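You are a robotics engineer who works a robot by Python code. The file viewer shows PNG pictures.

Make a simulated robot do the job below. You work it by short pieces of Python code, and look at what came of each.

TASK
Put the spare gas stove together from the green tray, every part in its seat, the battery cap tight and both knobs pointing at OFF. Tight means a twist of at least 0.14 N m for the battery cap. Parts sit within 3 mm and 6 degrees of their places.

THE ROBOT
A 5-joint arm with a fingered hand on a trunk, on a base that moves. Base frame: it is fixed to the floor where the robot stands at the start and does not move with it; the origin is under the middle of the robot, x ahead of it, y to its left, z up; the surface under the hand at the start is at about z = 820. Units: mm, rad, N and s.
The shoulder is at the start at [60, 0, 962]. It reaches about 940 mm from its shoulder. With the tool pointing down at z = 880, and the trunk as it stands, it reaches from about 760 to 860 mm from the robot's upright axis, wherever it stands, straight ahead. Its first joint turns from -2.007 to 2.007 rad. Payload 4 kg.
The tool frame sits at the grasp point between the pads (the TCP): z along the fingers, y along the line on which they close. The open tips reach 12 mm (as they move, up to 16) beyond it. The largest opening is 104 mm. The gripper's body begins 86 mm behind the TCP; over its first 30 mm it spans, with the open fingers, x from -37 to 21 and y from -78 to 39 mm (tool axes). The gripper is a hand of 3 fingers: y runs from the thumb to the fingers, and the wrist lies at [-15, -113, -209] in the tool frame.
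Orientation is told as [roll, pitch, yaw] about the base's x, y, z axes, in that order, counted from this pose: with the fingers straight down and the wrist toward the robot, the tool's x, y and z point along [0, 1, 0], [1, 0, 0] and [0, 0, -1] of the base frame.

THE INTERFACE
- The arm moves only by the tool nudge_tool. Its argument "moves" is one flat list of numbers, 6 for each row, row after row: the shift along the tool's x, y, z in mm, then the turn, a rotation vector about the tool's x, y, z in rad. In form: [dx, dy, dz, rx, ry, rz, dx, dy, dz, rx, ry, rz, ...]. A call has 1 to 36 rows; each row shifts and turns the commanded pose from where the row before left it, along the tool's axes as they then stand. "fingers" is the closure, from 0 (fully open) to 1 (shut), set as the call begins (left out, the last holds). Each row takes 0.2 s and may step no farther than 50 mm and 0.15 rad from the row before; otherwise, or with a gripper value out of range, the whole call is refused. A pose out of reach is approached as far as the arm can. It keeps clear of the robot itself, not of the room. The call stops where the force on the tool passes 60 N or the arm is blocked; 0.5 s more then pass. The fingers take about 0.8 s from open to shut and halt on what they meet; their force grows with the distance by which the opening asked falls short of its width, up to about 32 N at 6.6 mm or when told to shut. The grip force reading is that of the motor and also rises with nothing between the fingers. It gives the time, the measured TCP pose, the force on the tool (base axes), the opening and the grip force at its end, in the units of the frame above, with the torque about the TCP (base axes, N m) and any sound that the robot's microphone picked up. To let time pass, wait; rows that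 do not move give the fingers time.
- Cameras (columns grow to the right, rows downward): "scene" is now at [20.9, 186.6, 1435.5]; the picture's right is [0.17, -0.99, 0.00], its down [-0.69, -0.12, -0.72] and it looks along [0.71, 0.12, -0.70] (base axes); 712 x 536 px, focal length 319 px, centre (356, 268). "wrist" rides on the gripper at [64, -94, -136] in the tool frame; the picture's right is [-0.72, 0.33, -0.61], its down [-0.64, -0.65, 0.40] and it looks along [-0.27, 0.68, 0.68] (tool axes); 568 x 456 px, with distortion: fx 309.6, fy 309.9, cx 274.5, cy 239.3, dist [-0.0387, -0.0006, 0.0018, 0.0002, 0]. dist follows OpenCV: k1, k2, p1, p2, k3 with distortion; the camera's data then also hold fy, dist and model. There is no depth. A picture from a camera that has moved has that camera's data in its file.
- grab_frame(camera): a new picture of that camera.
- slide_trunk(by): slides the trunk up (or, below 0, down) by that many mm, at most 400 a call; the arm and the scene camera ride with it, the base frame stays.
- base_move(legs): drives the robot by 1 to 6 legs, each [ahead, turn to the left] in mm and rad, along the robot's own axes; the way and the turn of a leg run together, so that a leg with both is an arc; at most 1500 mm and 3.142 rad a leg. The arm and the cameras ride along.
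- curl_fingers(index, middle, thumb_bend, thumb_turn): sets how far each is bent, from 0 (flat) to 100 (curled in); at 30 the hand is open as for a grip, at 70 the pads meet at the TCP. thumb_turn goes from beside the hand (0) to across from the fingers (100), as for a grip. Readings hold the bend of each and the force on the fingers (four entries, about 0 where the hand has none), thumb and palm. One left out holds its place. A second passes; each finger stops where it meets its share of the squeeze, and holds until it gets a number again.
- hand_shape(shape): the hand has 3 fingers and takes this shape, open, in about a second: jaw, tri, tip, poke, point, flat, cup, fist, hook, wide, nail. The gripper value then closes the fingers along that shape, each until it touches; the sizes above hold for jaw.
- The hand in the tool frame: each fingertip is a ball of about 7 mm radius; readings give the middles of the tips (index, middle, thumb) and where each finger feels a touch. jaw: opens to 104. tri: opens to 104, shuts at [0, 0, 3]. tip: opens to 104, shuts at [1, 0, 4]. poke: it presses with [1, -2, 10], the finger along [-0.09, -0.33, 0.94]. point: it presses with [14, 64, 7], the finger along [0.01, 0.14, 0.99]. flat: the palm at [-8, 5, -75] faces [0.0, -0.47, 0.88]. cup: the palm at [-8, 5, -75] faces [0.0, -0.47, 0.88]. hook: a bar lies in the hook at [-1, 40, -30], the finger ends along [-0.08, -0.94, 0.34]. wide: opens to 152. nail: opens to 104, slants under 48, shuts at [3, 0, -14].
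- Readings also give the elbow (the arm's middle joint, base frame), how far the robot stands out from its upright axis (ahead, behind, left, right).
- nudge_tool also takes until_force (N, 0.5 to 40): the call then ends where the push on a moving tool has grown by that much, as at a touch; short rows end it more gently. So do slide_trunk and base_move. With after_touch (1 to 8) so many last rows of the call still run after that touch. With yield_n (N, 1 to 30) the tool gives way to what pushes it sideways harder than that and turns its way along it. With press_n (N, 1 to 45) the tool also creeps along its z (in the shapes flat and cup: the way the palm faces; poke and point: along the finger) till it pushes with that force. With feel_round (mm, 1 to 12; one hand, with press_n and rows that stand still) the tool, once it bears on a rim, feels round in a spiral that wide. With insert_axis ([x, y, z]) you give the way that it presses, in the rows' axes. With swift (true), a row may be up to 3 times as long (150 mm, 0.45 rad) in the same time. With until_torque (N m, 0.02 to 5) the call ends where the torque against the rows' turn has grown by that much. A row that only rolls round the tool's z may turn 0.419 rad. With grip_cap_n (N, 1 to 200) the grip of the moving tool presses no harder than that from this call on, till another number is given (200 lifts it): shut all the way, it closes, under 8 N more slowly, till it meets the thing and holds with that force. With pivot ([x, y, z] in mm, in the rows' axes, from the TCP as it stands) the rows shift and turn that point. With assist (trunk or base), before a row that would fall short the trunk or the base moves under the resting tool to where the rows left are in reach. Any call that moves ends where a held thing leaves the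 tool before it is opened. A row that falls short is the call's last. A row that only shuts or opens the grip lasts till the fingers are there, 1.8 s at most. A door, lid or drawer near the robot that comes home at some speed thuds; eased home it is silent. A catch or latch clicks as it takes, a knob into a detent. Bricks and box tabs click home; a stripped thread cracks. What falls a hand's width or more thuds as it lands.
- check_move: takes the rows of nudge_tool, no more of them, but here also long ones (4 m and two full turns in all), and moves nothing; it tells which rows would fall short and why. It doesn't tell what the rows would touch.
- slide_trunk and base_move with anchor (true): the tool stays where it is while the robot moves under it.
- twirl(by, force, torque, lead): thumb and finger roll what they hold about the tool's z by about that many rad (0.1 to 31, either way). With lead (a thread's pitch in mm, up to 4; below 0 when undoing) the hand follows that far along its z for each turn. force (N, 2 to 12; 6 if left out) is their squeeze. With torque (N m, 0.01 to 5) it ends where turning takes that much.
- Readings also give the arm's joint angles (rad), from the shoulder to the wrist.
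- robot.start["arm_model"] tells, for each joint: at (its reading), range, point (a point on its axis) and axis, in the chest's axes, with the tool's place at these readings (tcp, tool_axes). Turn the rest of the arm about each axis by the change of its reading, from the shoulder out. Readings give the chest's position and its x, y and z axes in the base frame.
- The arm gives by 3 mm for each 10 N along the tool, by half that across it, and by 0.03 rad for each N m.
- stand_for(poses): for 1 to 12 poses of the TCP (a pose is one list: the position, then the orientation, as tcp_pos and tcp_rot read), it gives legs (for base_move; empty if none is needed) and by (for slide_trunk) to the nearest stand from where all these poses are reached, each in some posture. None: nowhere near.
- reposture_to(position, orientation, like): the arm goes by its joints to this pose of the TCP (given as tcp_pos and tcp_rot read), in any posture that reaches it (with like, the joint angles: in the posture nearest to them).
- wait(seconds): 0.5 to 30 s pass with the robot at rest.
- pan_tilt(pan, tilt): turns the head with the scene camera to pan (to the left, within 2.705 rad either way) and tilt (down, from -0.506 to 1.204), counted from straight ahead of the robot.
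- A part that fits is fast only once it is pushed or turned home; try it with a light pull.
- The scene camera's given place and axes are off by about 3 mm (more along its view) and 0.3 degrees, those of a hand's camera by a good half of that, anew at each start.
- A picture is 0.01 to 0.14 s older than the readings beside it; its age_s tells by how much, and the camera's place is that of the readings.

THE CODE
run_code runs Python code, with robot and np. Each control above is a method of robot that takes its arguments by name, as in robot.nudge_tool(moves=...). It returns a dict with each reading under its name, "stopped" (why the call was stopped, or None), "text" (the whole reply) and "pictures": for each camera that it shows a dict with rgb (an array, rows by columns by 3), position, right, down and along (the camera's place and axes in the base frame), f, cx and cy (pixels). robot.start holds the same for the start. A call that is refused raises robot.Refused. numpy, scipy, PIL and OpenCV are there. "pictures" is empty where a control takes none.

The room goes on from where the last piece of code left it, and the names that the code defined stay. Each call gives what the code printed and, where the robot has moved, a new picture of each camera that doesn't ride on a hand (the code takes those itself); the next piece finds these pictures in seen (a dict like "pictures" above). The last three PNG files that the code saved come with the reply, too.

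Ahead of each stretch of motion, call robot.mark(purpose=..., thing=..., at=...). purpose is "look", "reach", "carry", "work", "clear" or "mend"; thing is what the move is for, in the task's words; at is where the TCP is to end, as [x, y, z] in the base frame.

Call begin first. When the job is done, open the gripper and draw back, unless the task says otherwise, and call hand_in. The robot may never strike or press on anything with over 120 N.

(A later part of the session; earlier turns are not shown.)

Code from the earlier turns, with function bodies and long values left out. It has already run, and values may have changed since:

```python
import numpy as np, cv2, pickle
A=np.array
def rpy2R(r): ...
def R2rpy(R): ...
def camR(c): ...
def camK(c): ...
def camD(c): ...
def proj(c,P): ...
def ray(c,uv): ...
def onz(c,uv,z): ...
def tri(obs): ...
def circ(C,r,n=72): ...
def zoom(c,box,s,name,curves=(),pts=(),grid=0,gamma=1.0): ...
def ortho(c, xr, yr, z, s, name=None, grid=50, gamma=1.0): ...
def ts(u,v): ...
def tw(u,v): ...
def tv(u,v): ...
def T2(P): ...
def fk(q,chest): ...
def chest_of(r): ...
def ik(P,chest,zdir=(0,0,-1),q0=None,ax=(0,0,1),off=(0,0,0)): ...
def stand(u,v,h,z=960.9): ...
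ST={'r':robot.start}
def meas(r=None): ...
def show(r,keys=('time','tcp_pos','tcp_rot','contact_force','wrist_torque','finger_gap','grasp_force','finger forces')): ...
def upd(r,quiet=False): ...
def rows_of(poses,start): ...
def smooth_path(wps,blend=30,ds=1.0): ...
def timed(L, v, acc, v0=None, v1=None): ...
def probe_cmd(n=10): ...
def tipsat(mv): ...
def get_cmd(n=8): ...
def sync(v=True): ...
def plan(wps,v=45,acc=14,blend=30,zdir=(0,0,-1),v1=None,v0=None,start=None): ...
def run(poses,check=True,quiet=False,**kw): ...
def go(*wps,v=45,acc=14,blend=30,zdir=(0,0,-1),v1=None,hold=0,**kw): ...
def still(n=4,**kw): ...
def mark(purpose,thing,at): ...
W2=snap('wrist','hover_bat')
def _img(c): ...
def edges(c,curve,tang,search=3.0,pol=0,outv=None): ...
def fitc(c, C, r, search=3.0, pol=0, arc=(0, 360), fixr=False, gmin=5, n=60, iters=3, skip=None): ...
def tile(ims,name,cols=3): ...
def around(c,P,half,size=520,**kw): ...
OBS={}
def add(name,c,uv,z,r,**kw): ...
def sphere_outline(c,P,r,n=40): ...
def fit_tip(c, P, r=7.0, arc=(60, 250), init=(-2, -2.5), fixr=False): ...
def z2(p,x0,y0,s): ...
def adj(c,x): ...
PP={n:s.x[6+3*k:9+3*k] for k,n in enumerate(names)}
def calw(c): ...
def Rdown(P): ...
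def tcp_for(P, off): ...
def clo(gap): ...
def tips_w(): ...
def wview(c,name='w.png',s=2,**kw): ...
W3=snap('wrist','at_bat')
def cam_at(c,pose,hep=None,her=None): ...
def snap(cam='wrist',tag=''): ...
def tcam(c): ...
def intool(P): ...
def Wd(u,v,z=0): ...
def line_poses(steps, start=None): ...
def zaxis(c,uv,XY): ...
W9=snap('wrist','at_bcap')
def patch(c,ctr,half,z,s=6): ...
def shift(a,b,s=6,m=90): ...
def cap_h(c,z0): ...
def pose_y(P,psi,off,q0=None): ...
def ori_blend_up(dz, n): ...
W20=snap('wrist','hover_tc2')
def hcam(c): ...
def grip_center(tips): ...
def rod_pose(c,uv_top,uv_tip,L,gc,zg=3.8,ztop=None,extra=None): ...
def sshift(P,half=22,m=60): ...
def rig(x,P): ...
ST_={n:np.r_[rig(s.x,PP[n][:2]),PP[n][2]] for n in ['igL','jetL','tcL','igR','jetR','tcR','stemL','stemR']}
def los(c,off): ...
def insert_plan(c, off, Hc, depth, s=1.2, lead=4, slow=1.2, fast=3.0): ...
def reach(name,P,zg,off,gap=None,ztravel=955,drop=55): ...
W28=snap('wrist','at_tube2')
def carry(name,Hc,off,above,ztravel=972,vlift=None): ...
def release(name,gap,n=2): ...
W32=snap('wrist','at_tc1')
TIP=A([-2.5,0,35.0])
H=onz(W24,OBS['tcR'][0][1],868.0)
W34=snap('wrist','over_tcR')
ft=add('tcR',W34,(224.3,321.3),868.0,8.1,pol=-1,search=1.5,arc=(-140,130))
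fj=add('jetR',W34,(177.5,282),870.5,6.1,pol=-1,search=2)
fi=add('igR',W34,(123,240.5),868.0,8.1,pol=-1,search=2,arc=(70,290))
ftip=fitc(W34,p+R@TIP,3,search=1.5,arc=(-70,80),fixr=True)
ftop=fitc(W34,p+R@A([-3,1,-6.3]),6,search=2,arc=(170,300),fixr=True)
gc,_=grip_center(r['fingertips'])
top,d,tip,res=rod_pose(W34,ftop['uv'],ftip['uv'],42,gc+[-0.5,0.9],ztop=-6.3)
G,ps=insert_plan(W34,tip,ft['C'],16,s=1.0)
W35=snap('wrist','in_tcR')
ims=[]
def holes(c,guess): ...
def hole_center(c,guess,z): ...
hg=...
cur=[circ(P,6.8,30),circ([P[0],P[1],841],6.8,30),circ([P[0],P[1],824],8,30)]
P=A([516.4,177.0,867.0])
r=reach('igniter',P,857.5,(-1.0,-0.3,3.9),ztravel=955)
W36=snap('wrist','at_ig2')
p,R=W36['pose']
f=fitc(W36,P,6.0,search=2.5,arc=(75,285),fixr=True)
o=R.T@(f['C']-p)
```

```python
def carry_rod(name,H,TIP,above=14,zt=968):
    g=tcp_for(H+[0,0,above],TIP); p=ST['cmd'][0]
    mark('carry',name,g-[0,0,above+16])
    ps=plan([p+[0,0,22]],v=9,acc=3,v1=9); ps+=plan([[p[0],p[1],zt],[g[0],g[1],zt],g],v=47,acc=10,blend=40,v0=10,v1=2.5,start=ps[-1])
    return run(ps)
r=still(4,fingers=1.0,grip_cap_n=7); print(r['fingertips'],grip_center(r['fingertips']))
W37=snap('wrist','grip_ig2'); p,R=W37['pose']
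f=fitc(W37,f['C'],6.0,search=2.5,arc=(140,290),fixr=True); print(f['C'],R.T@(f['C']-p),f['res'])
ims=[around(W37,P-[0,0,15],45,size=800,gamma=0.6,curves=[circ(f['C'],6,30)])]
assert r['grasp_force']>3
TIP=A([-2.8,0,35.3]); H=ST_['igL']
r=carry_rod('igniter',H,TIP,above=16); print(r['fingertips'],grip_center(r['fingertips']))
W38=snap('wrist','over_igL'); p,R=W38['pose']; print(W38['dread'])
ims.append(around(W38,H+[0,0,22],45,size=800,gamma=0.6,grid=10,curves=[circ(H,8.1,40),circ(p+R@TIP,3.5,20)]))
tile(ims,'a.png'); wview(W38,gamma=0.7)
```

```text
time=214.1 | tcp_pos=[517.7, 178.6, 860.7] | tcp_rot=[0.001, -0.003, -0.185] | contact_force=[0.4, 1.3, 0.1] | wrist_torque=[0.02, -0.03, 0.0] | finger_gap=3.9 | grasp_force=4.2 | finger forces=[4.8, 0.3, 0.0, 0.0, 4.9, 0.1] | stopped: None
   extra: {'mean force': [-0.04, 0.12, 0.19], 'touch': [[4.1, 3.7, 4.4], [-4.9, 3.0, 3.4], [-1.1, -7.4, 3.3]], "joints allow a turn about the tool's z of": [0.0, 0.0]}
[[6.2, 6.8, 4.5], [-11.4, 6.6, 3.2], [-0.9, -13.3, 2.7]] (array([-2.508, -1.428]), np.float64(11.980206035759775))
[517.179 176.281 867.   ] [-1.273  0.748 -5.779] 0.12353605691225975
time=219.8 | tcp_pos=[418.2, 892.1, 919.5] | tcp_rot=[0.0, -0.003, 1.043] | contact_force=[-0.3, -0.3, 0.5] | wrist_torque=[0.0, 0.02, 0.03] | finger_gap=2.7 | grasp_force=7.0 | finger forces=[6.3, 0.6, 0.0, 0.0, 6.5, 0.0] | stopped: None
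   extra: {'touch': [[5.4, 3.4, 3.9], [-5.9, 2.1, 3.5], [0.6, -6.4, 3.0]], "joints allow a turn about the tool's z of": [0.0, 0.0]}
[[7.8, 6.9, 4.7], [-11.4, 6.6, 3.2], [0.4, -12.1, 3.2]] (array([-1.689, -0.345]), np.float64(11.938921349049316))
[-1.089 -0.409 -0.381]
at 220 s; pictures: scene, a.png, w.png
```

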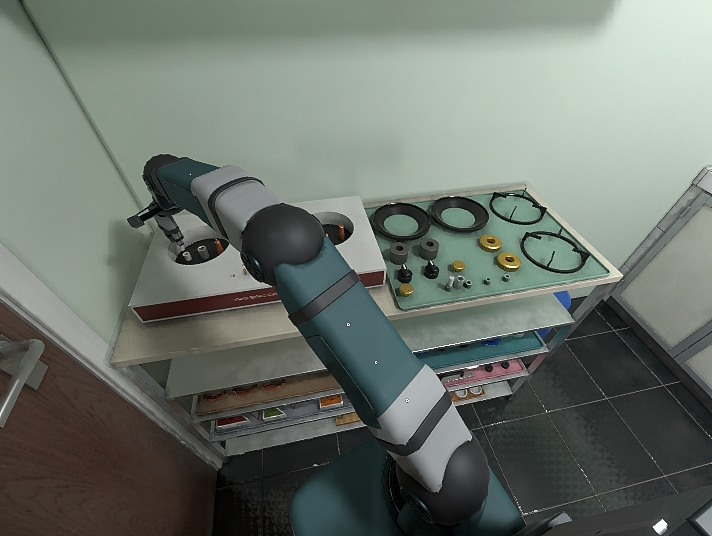

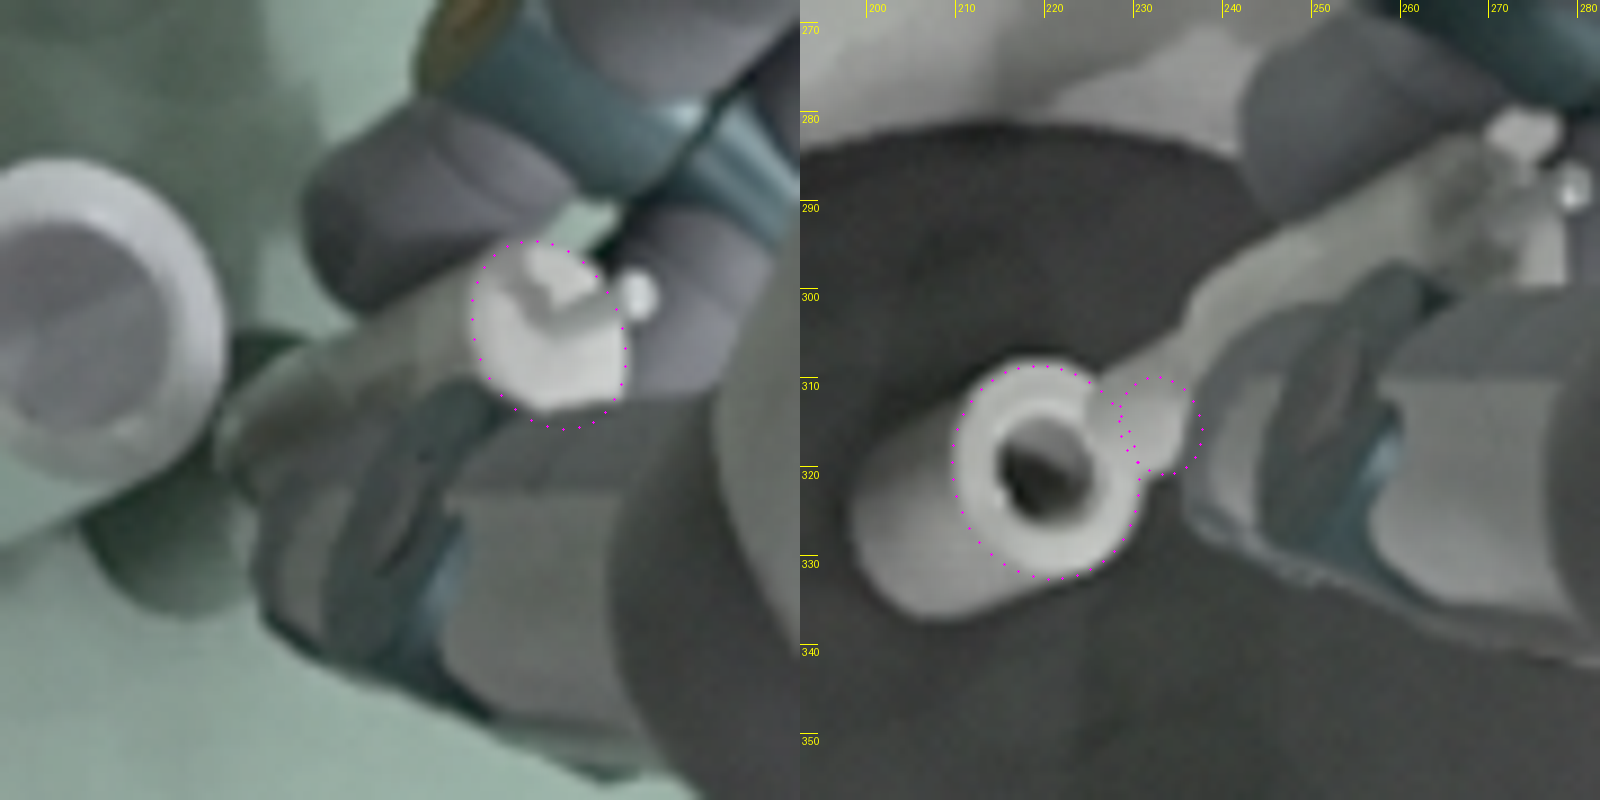

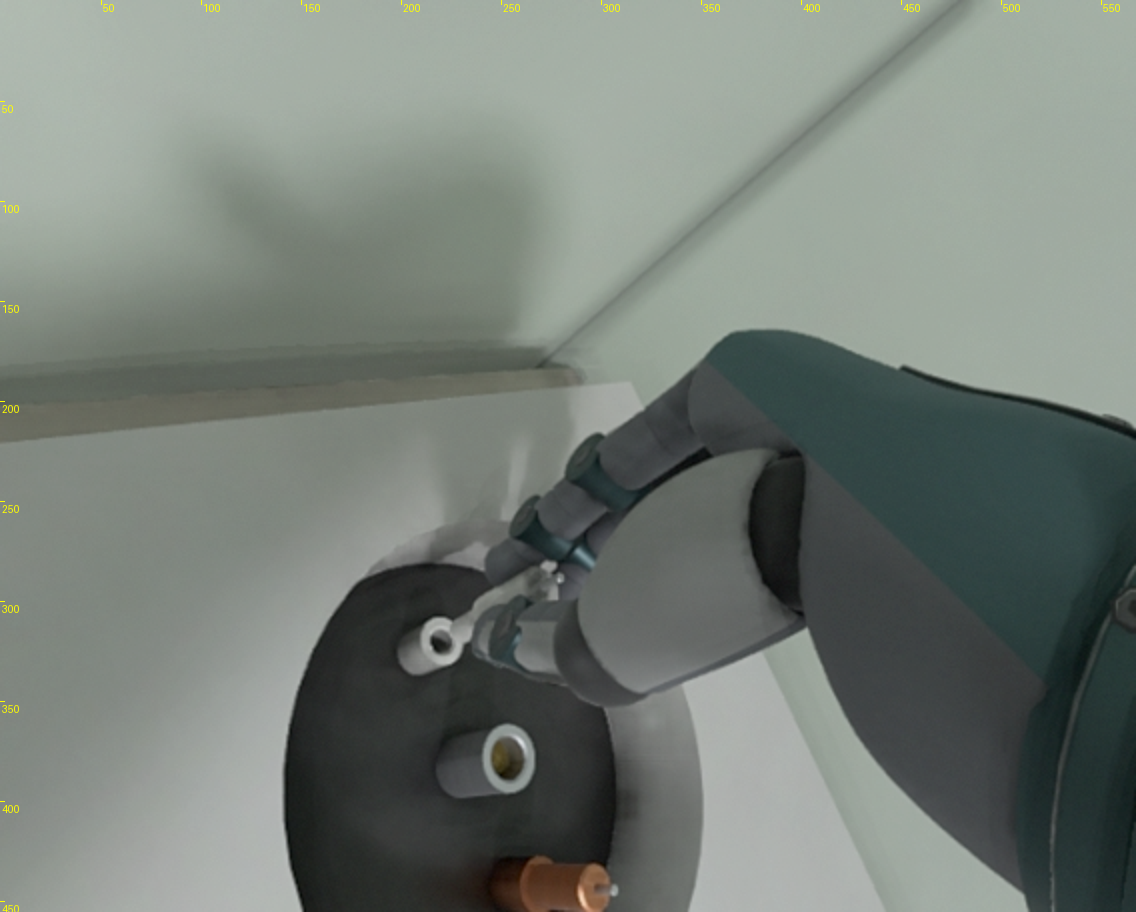

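```python
ftip=fitc(W38,onz(W38,(230,314.8),(p+R@TIP)[2]),3.9,search=1.5,arc=(-110,110),fixr=True); print(ftip['uv'],R.T@(ftip['C']-p),ftip['res'])
fs=fitc(W38,H,8.1,pol=-1,search=1.5,arc=((-150,-80),(75,130)),fixr=True); print(fs['C']-H,fs['res'])
fs2=fitc(W38,H,8.1,pol=-1,search=1.5,arc=(-150,130)); print(fs2['C']-H,fs2['r'],fs2['res'])
fu=fitc(W38,onz(W38,(254,379.5),880),10,pol=-1,search=2); print('tube top',fu['C'],fu['r'],zaxis(W38,fu['uv'],ST_['jetL']+fs['C']-H))
print('pin',zaxis(W38,(279.2,289),p+R@A([-1.3,0.7,-6])), R.T@(onz(W38,(279.2,289),p[2]+14)-p))
tile([around(W38,H+[0,0,10],28,size=800,gamma=1.0,grid=10,curves=[circ(fs['C'],8.1,40),circ(ftip['C'],3.9,24)])],'a.png')
```

```text
[229.362 315.539] [-0.549 -1.69  35.301] 0.22920962833659292
[0.148 0.32  0.   ] 0.04826414273327244
[0.16  0.328 0.   ] 8.114414935759 0.06864651974614047
tube top [437.442 852.189 880.   ] 10.010887456889893 [437.594 852.205 879.782]
pin [418.811 891.941 933.967] [ -0.595   1.448 -14.   ]
at 220 s; pictures: a.png
```

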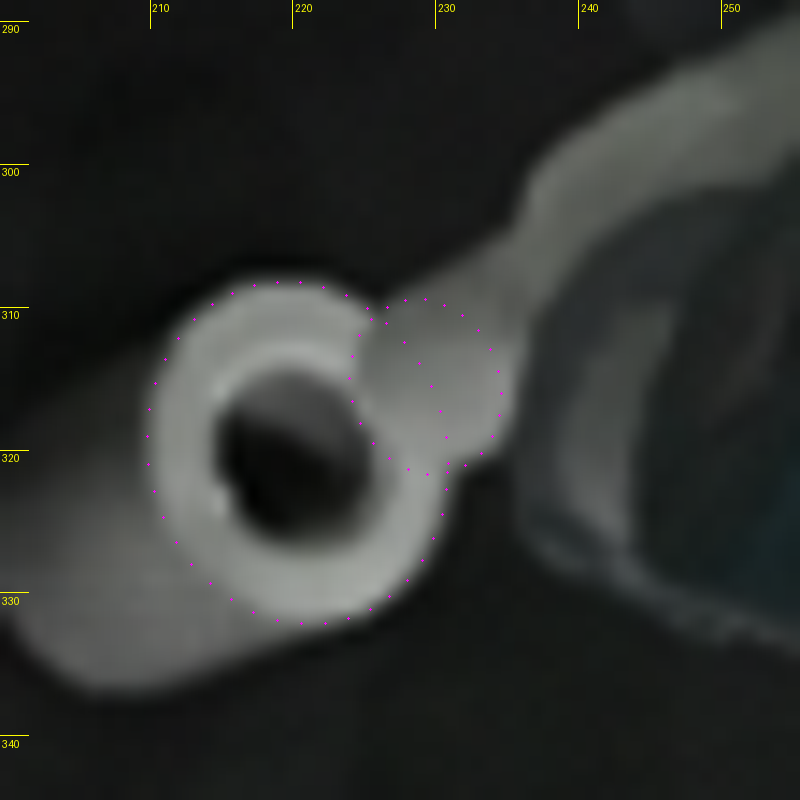

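```python
tip=R.T@(onz(W38,(229.9,315.0),(p+R@A([-0.7,-1.2,35.3]))[2])-p); print(tip)
G,ps=insert_plan(W38,tip,fs['C'],16,s=1.0)
r=run(ps,until_force=3); print(r['fingertips'],'depth',G[2]-ST['cmd'][0][2])
W39=snap('wrist','in_igL')
tile([around(W39,H+[0,0,12],45,size=700,gamma=0.7,grid=10,curves=[circ(fs['C'],8.1,40)])],'a.png')
```

```text
[-0.706 -1.16  35.3  ]
time=224.5 | tcp_pos=[420.4, 891.8, 886.4] | tcp_rot=[0.0, -0.003, 1.043] | contact_force=[1.1, -1.0, 1.5] | wrist_torque=[0.03, 0.02, 0.0] | finger_gap=3.4 | grasp_force=6.7 | finger forces=[5.9, 1.0, 0.0, 0.0, 7.0, 0.0] | stopped: stopped in row 20: the force on the tool changed by as much as was asked; the commanded pose now lies on the row's line, as far along as the tool got
   extra: {'touch': [[3.5, 3.2, 3.6], [-6.0, 1.9, 3.2], [0.5, -6.8, 3.9]], "joints allow a turn about the tool's z of": [0.0, 0.0], 'heard': 'snap', 'stopped in row 20': "the force on the tool changed by as much as was asked; the commanded pose now lies on the row's line, as far along as the tool got"}
   aim [419.99 892.03 886.13] [-0.     0.     1.044]  meas-aim [ 0.41 -0.23  0.27]  aim-tracked [ 0.24 -0.05  1.72]
[[7.8, 6.9, 4.7], [-11.2, 5.7, 2.6], [0.4, -12.1, 3.2]] depth 17.28147205514881
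at 224 s; pictures: scene, a.png
```

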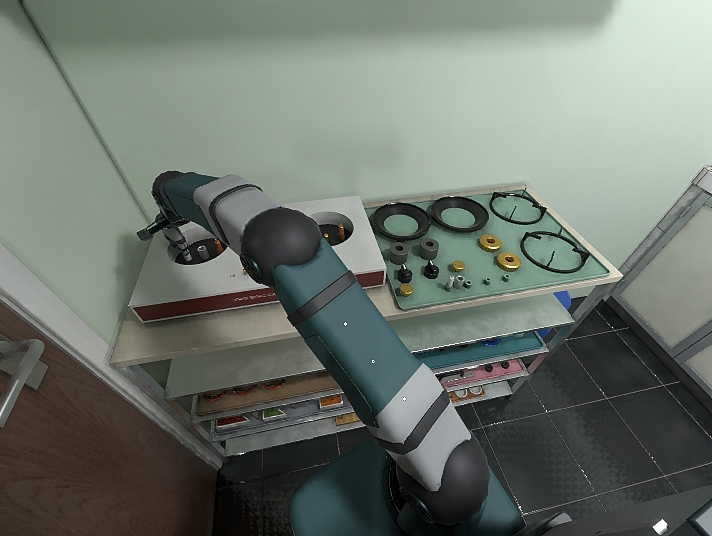

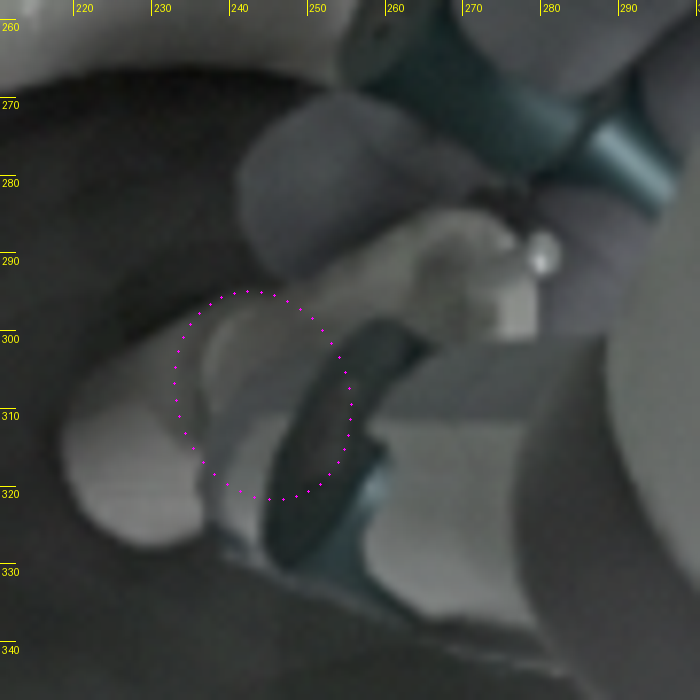

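```python
def release_up(name,gap,dz=35):
    p=ST['cmd'][0]; mark('clear',name,p+[0,0,dz])
    return run([ST['cmd']]*2+plan([p+[0,0,dz]],v=25,acc=10,v1=12),fingers=clo(gap))
r=release_up('igniter',20,40)
W40=snap('wrist','after_igL')
ft=fitc(W40,[H[0],H[1],894.2],6,search=2.5,arc=(120,285),fixr=True); print('igniter top',ft['C'],zaxis(W40,ft['uv'],H))
im0=around(W40,H+[0,0,12],45,size=700,gamma=0.7,curves=[circ(H,8.1,40),circ(H+[0,0,26],6,30)])
P=A([509.9,200.7,853.8])
r=reach('mixing tube',P,847.3,(-1.4,0.3,3.8),gap=29,ztravel=958); print(r['fingertips'])
W41=snap('wrist','at_tube1'); p,R=W41['pose']; print(W41['dread'])
f=fitc(W41,P,10,search=2.5,pol=-1,arc=(-170,90)); o=R.T@(f['C']-p); print(f['C'],f['r'],o,f['res'])
wview(W41,curves=[circ(f['C'],10,30)]); im0.save('a.png')
```

```text
time=226.6 | tcp_pos=[420.1, 891.5, 926.1] | tcp_rot=[-0.002, -0.003, 1.043] | contact_force=[-0.1, 0.9, -0.2] | wrist_torque=[0.0, 0.0, 0.0] | finger_gap=19.5 | grasp_force=0.0 | finger forces=[0.0, 0.0, 0.0, 0.0, 0.0, 0.1] | stopped: None
   extra: {"joints allow a turn about the tool's z of": [0.0, 0.0]}
Traceback (most recent call last):
  File "code61", line 7, in <module>
    ft=fitc(W40,[H[0],H[1],894.2],6,search=2.5,arc=(120,285),fixr=True); print('igniter top',ft['C'],zaxis(W40,ft['uv'],H))
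                                                                                             ~~^^^^^
TypeError: 'NoneType' object is not subscriptable
at 227 s; pictures: scene
```

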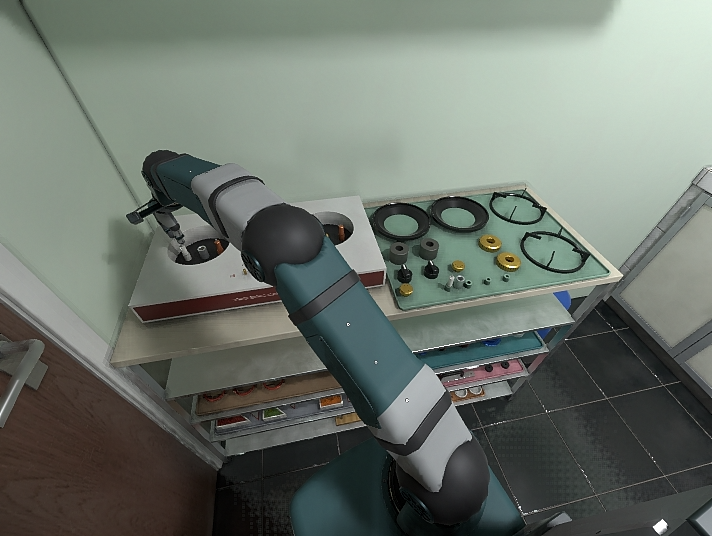

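```python
tile([around(W40,H+[0,0,12],45,size=800,gamma=0.7,curves=[circ(H,8.1,40),circ(H+[0,0,26],6,30)])],'a.png')
```

```text
at 227 s; pictures: a.png
```

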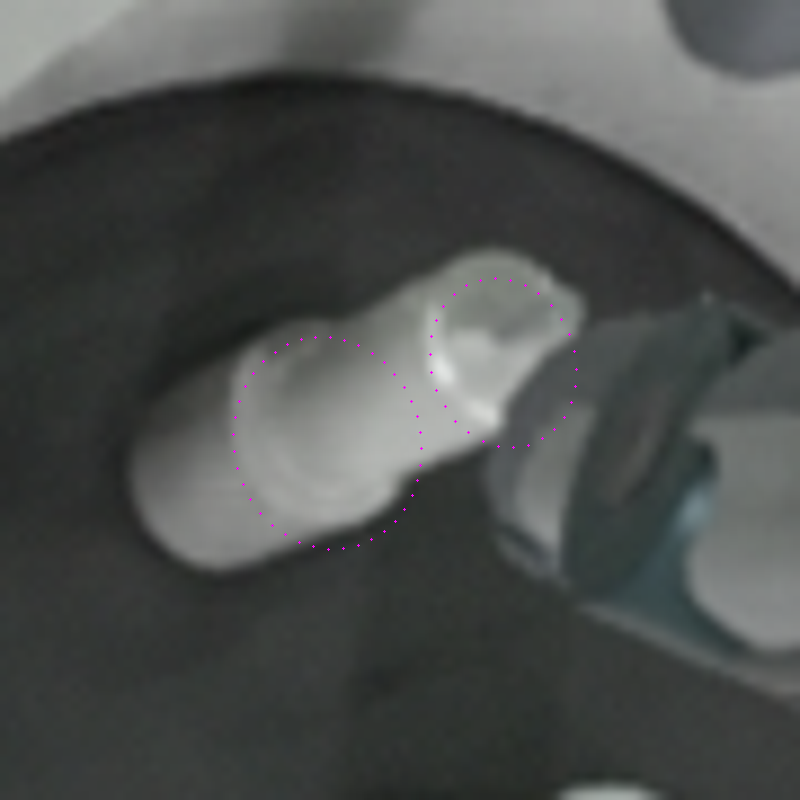

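```python
print(W40['dread']); fu=fitc(W40,[*ST_['jetL'][:2],879.8],10,pol=-1,search=4); print(fu['C'])
P=A([509.9,200.7,853.8])
r=reach('mixing tube',P,847.3,(-1.4,0.3,3.8),gap=29,ztravel=958); print(r['fingertips'])
W41=snap('wrist','at_tube1'); p,R=W41['pose']; print(W41['dread'])
f=fitc(W41,P,10,search=3.5,pol=-1,arc=(-170,90)); o=R.T@(f['C']-p); print(f['C'],f['r'],o,f['res'])
wview(W41,curves=[circ(f['C'],10,30)])
```

```text
[-0.113  1.128  0.142]
[436.903 853.461 879.8  ]
time=231.2 | tcp_pos=[510.1, 201.7, 850.4] | tcp_rot=[-0.001, -0.002, -0.135] | contact_force=[0.3, 0.1, -0.5] | wrist_torque=[0.02, 0.02, 0.01] | finger_gap=27.7 | grasp_force=0.0 | finger forces=[0.0, 0.0, 0.1, 0.0, 0.0, 0.1] | stopped: None
   extra: {"joints allow a turn about the tool's z of": [0.0, 0.0]}
[[6.0, 22.0, 5.3], [-10.9, 21.7, 4.0], [-0.6, -23.0, 3.6]]
[-0.488  0.089 -0.17 ]
[510.381 200.583 853.8  ] 10.124631513459462 [-1.254  0.755 -2.633] 0.04573657901699353
at 231 s; pictures: scene, w.png
```

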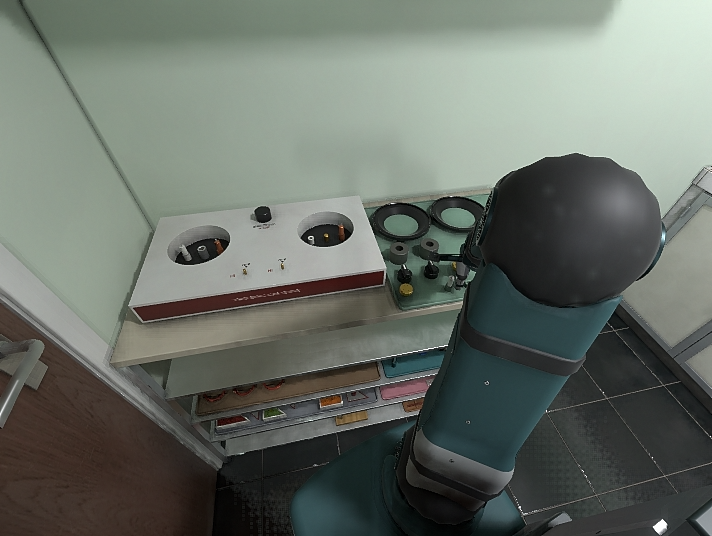

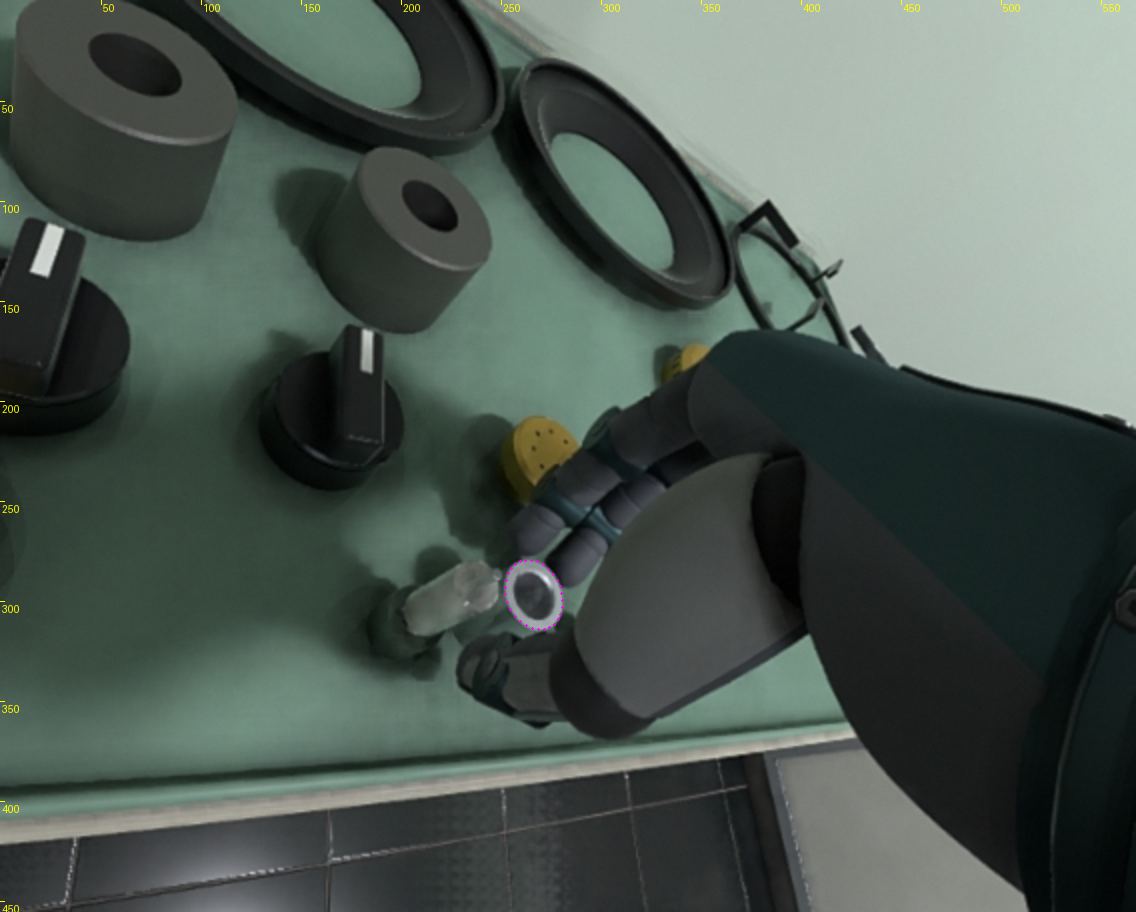

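```python
r=still(4,fingers=1.0,grip_cap_n=8); gc,rr=grip_center(r['fingertips']); print(r['fingertips'],gc,rr)
W42=snap('wrist','grip_tube1'); p,R=W42['pose']
f=fitc(W42,f['C'],10,search=2.5,pol=-1,arc=(140,300),fixr=True); o=R.T@(f['C']-p); print(f['C'],o,f['res'])
assert r['grasp_force']>3 and r['finger_gap']>6
BOT=A([o[0],o[1],o[2]+30]); J=ST_['jetR']+[0.2,0.6,0]
r=carry('mixing tube',J,BOT,14,ztravel=965); print(r['fingertips'],grip_center(r['fingertips']))
W43=snap('wrist','over_jetR'); p,R=W43['pose']; print(W43['dread'])
fb=fitc(W43,p+R@BOT,10,search=2.5,arc=(-100,20),fixr=True,gmin=3); print(R.T@(fb['C']-p),fb['res'],fb['n'])
ft=fitc(W43,p+R@o,10,search=2.5,arc=(140,300),fixr=True,gmin=3); print(R.T@(ft['C']-p),ft['res'],ft['n'])
fi=fitc(W43,ST_['igR'],8.1,pol=-1,search=3.5,arc=(70,290)); dI=fi['C']-ST_['igR']; print(dI)
fj=fitc(W43,ST_['jetR']+dI,6.05,pol=-1,search=1.5,arc=(-60,70),fixr=True); print(fj['C']-ST_['jetR'],fj['res'])
tile([around(W43,J+[0,0,22],45,size=900,gamma=0.6,curves=[circ(fb['C'],10,40),circ(ft['C'],10,40),circ(ST_['jetR']+dI,6,20)])],'a.png')
```

```text
time=232.7 | tcp_pos=[510.0, 201.8, 850.9] | tcp_rot=[-0.001, -0.002, -0.135] | contact_force=[0.2, 0.7, 0.3] | wrist_torque=[-0.01, -0.03, 0.02] | finger_gap=12.6 | grasp_force=5.9 | finger forces=[3.9, 1.4, 0.0, 0.0, 5.1, 0.1] | stopped: None
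   extra: {'mean force': [0.08, 0.0, 0.06], 'touch': [[3.9, 7.9, 3.7], [-7.9, 7.4, 4.4], [-1.0, -9.9, 3.8]], "joints allow a turn about the tool's z of": [0.0, 0.0]}
[[6.3, 13.6, 3.9], [-11.4, 11.6, 3.1], [-0.8, -14.7, 3.5]] [-1.175  0.435] 15.139473499727915
[510.741 200.131 853.8  ] [-1.692  1.193 -2.457] 0.08214331152564625
time=236.4 | tcp_pos=[569.9, 563.0, 912.7] | tcp_rot=[0.002, 0.002, 0.53] | contact_force=[0.5, -0.6, 0.3] | wrist_torque=[0.02, 0.01, 0.01] | finger_gap=11.9 | grasp_force=5.8 | finger forces=[4.0, 2.2, 0.0, 0.1, 5.3, 0.1] | stopped: None
   extra: {'touch': [[4.3, 7.8, 4.3], [-7.5, 8.0, 3.3], [-1.2, -10.4, 3.5]], "joints allow a turn about the tool's z of": [0.0, 0.0]}
[[5.8, 12.9, 3.9], [-10.7, 11.2, 4.0], [0.2, -15.9, 2.5]] (array([-1.137, -0.696]), np.float64(15.263035952135658))
[-0.685 -0.199 -1.254]
[-2.422  0.395 27.545] 0.12359272072944452 18
[-2.398  0.591 -2.456] 0.1031409893279249 26
[0.774 0.481 0.   ]
[0.982 0.586 0.   ] 0.0399299253020686
at 236 s; pictures: scene, a.png
```

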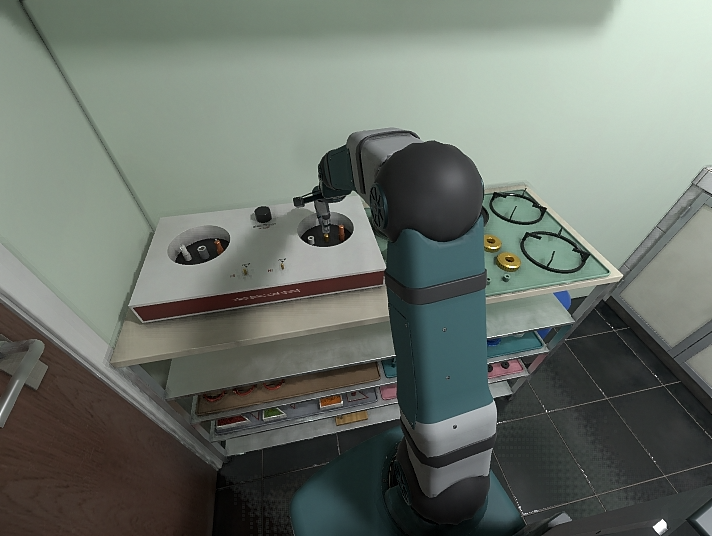

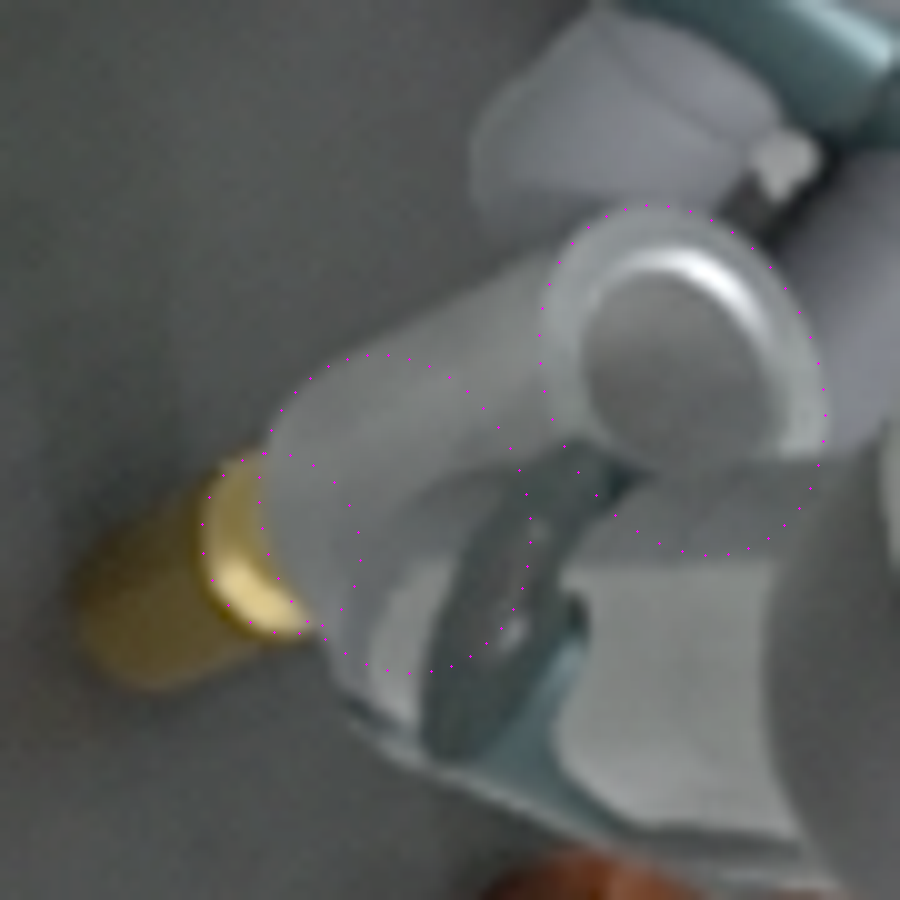

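```python
BOT=R.T@(fb['C']-p); Hc=ST_['jetR']+[0.85,0.5,0]
G,ps=insert_plan(W43,BOT,Hc,21.5,s=0.6); print(G)
r=run(ps,until_force=3.5); print(r['fingertips'],'depth',G[2]-ST['cmd'][0][2])
W44=snap('wrist','on_jetR')
tile([around(W44,J+[0,0,0],45,size=600,gamma=0.6,grid=10)],'a.png')
ims=[]
add('ig1',W36,(179,293),867,6,search=2.5,arc=(70,290),fixr=True); add('ig1',W41,(238.5,293),867,6,search=2.5,arc=(70,290),fixr=True)
tile(ims,'b.png')
```

```text
[570.823 564.06  897.542]
time=241.7 | tcp_pos=[571.1, 563.9, 875.4] | tcp_rot=[0.002, 0.001, 0.53] | contact_force=[1.0, 0.1, 1.2] | wrist_torque=[0.02, 0.01, -0.03] | finger_gap=12.2 | grasp_force=7.8 | finger forces=[5.2, 2.9, 0.0, 0.0, 7.2, 0.0] | stopped: stopped in row 22: the force on the tool changed by as much as was asked; the commanded pose now lies on the row's line, as far along as the tool got
   extra: {'touch': [[3.9, 8.4, 3.8], [-7.8, 7.5, 2.6], [-1.3, -10.2, 3.6]], "joints allow a turn about the tool's z of": [0.0, 0.0], 'stopped in row 22': "the force on the tool changed by as much as was asked; the commanded pose now lies on the row's line, as far along as the tool got"}
   aim [571.06 564.2  875.61] [-0.    -0.     0.531]  meas-aim [ 0.04 -0.3  -0.21]  aim-tracked [0.24 0.14 2.57]
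[[5.8, 12.9, 3.9], [-10.0, 12.4, 3.2], [-0.2, -15.2, 3.3]] depth 21.929606648531376
ig1 at_ig2 [495.56 224.24 867.  ] 6 0.14 35
ig1 at_tube1 [495.58 223.76 867.  ] 6 0.22 30
at 242 s; pictures: scene, a.png, b.png
```

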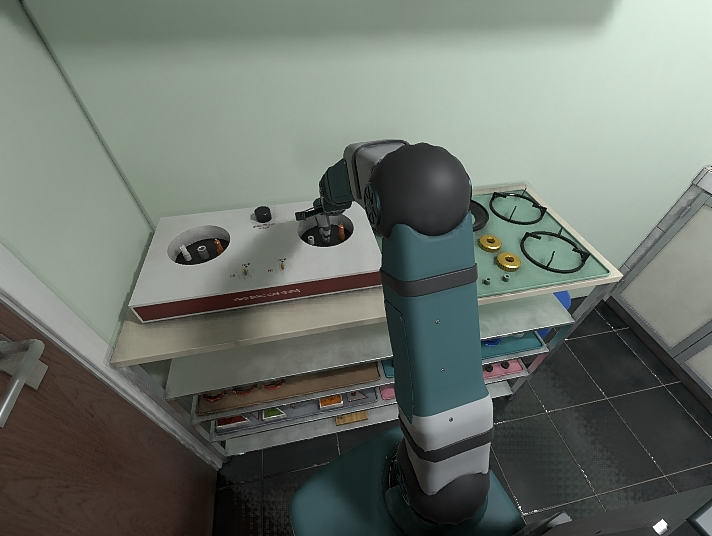

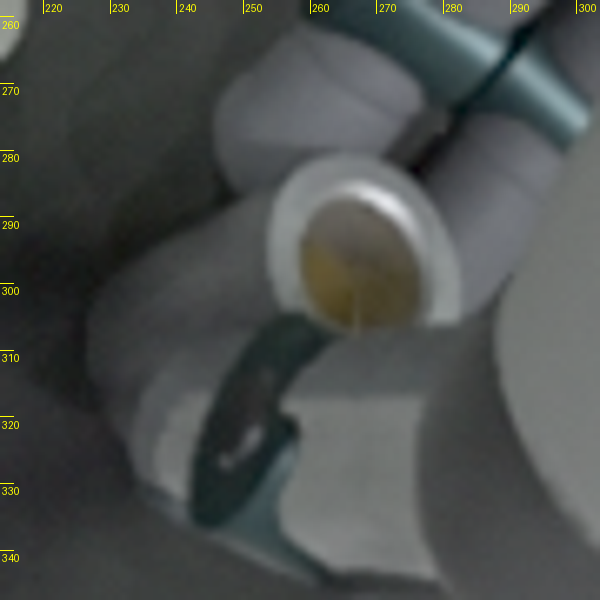

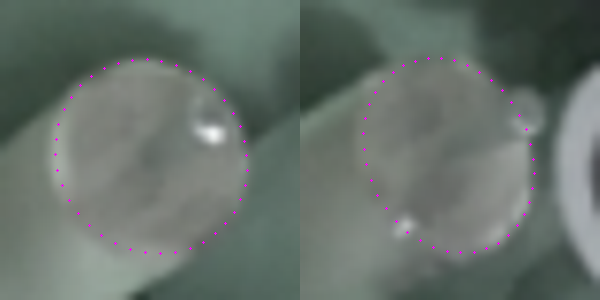

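```python
r=release('mixing tube',28); print(r['finger_gap'],r['grasp_force'])
P=A([495.3,224.0,867.0])
r=reach('igniter',P,857.5,(-1.4,0.2,3.9),ztravel=950); print(r['fingertips'])
W45=snap('wrist','at_ig1'); p,R=W45['pose']; print(W45['dread'])
f=fitc(W45,P,6.0,search=2.5,arc=(75,285),fixr=True); o=R.T@(f['C']-p); print(f['C'],o,f['res'])
wview(W45,curves=[circ(f['C'],6,30)])
```

```text
27.5 0.0
time=246.2 | tcp_pos=[494.4, 225.1, 861.1] | tcp_rot=[-0.002, 0.0, -0.084] | contact_force=[0.4, 0.3, -0.6] | wrist_torque=[0.01, -0.04, 0.0] | finger_gap=27.5 | grasp_force=0.1 | finger forces=[0.1, 0.0, 0.0, 0.0, 0.0, 0.0] | stopped: None
   extra: {"joints allow a turn about the tool's z of": [0.0, 0.0]}
[[6.6, 21.1, 3.9], [-11.1, 22.4, 4.6], [0.0, -22.6, 2.9]]
[-0.65  -1.893  0.426]
[495.1   224.097 867.   ] [-1.068  0.745 -5.77 ] 0.166259750422961
at 246 s; pictures: scene, w.png
```

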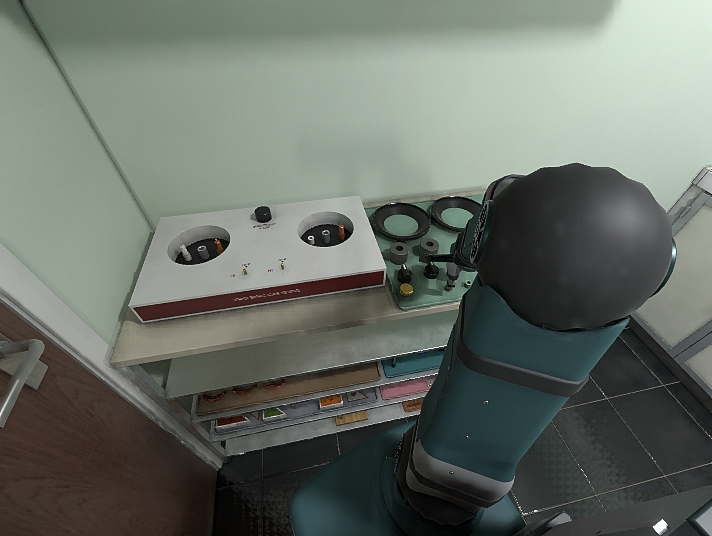

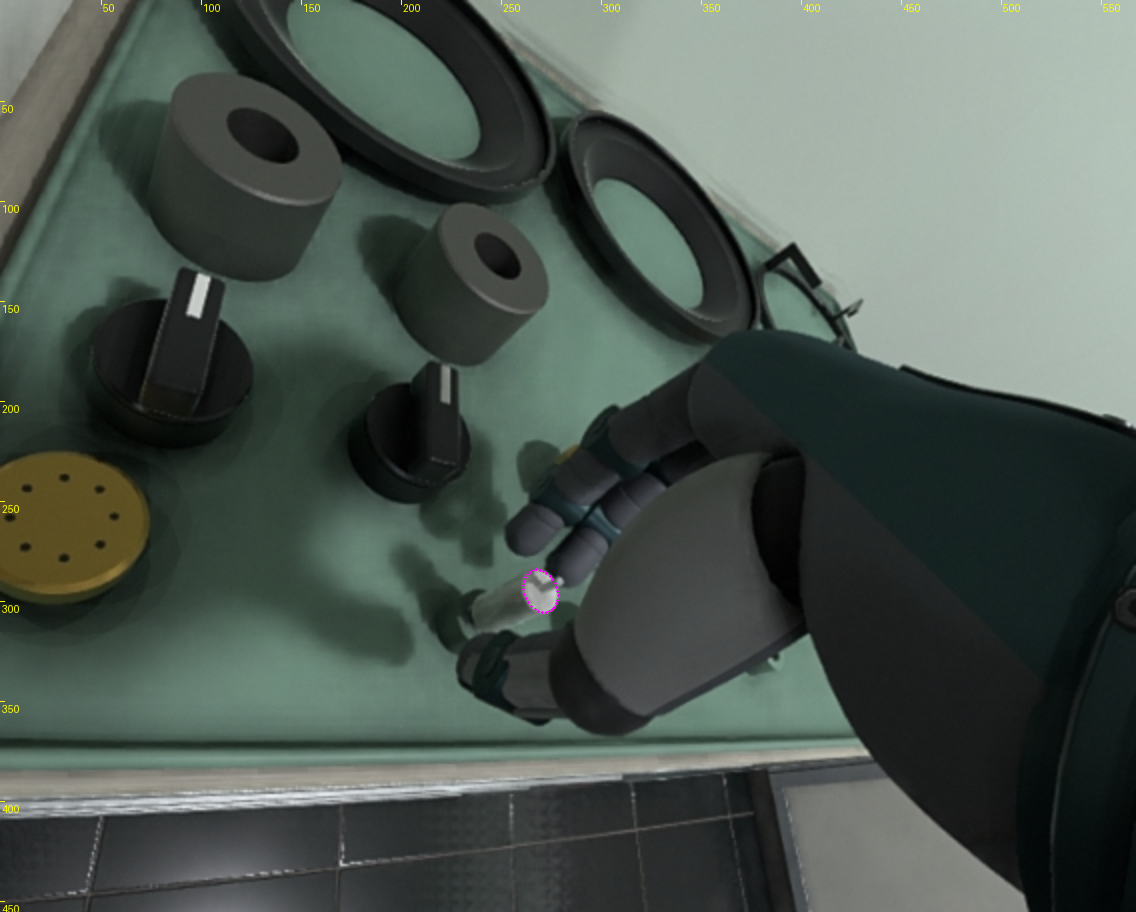

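```python
r=still(4,fingers=1.0,grip_cap_n=7); print(r['fingertips'],grip_center(r['fingertips']))
W46=snap('wrist','grip_ig1'); p,R=W46['pose']
f=fitc(W46,f['C'],6.0,search=2.5,arc=(140,290),fixr=True); print(f['C'],R.T@(f['C']-p),f['res'])
assert r['grasp_force']>3
TIP=A([-1.5,-0.5,35.3]); H=ST_['igR']+[0.5,0.4,0]
r=carry_rod('igniter',H,TIP,above=16,zt=965); print(r['fingertips'],grip_center(r['fingertips']))
W47=snap('wrist','over_igR'); p,R=W47['pose']; print(W47['dread'])
fs=fitc(W47,H,8.1,pol=-1,search=3,arc=(-150,130)); print(fs['C']-H,fs['r'],fs['res'])
fu=fitc(W47,[*ST_['jetR'][:2],879.8],10,pol=-1,search=4); print('tube top',fu['C'],fu['r'],zaxis(W47,fu['uv'],ST_['jetR']+fs['C']-ST_['igR']))
tile([around(W47,H+[0,0,22],40,size=960,gamma=0.9,grid=5,curves=[circ(fs['C'],8.1,40),circ(p+R@TIP,3.7,20)])],'a.png'); wview(W47,gamma=0.7)
```

```text
time=248.1 | tcp_pos=[494.6, 225.0, 861.1] | tcp_rot=[-0.002, 0.0, -0.084] | contact_force=[0.5, 0.0, 0.2] | wrist_torque=[-0.02, -0.01, -0.01] | finger_gap=7.2 | grasp_force=5.5 | finger forces=[2.2, 0.9, 0.0, 0.1, 3.1, 0.0] | stopped: None
   extra: {'mean force': [0.0, 0.09, 0.05], 'touch': [[3.7, 5.9, 3.8], [-5.7, 4.3, 3.0], [0.3, -5.2, 2.8]], "joints allow a turn about the tool's z of": [0.0, 0.0]}
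[[6.2, 9.9, 4.3], [-11.3, 8.0, 3.3], [-0.2, -12.2, 1.2]] (array([-1.598,  0.182]), np.float64(12.460220208804666))
[494.632 225.503 867.   ] [ 0.32   0.041 -5.736] 0.12630393072259022
time=252.2 | tcp_pos=[553.7, 601.9, 917.9] | tcp_rot=[0.001, 0.0, 0.597] | contact_force=[-0.1, 0.3, 0.1] | wrist_torque=[0.0, -0.01, 0.05] | finger_gap=5.0 | grasp_force=4.7 | finger forces=[1.5, 4.6, 0.0, 0.0, 3.9, 0.0] | stopped: None
   extra: {'touch': [[2.1, 4.3, 2.6], [-7.6, 3.8, 3.6], [-1.8, -4.9, 3.4]], "joints allow a turn about the tool's z of": [0.0, 0.0]}
[[6.1, 7.9, 2.7], [-10.9, 7.8, 3.1], [0.4, -10.7, 3.0]] (array([-2.356,  0.318]), np.float64(11.357261488906648))
[ 0.548 -0.419  0.343]
[0.46  0.967 0.   ] 8.12559837187738 0.07342873172662107
tube top [572.388 562.999 879.8  ] 10.115411978400514 [572.602 562.94  879.518]
at 252 s; pictures: scene, a.png, w.png
```

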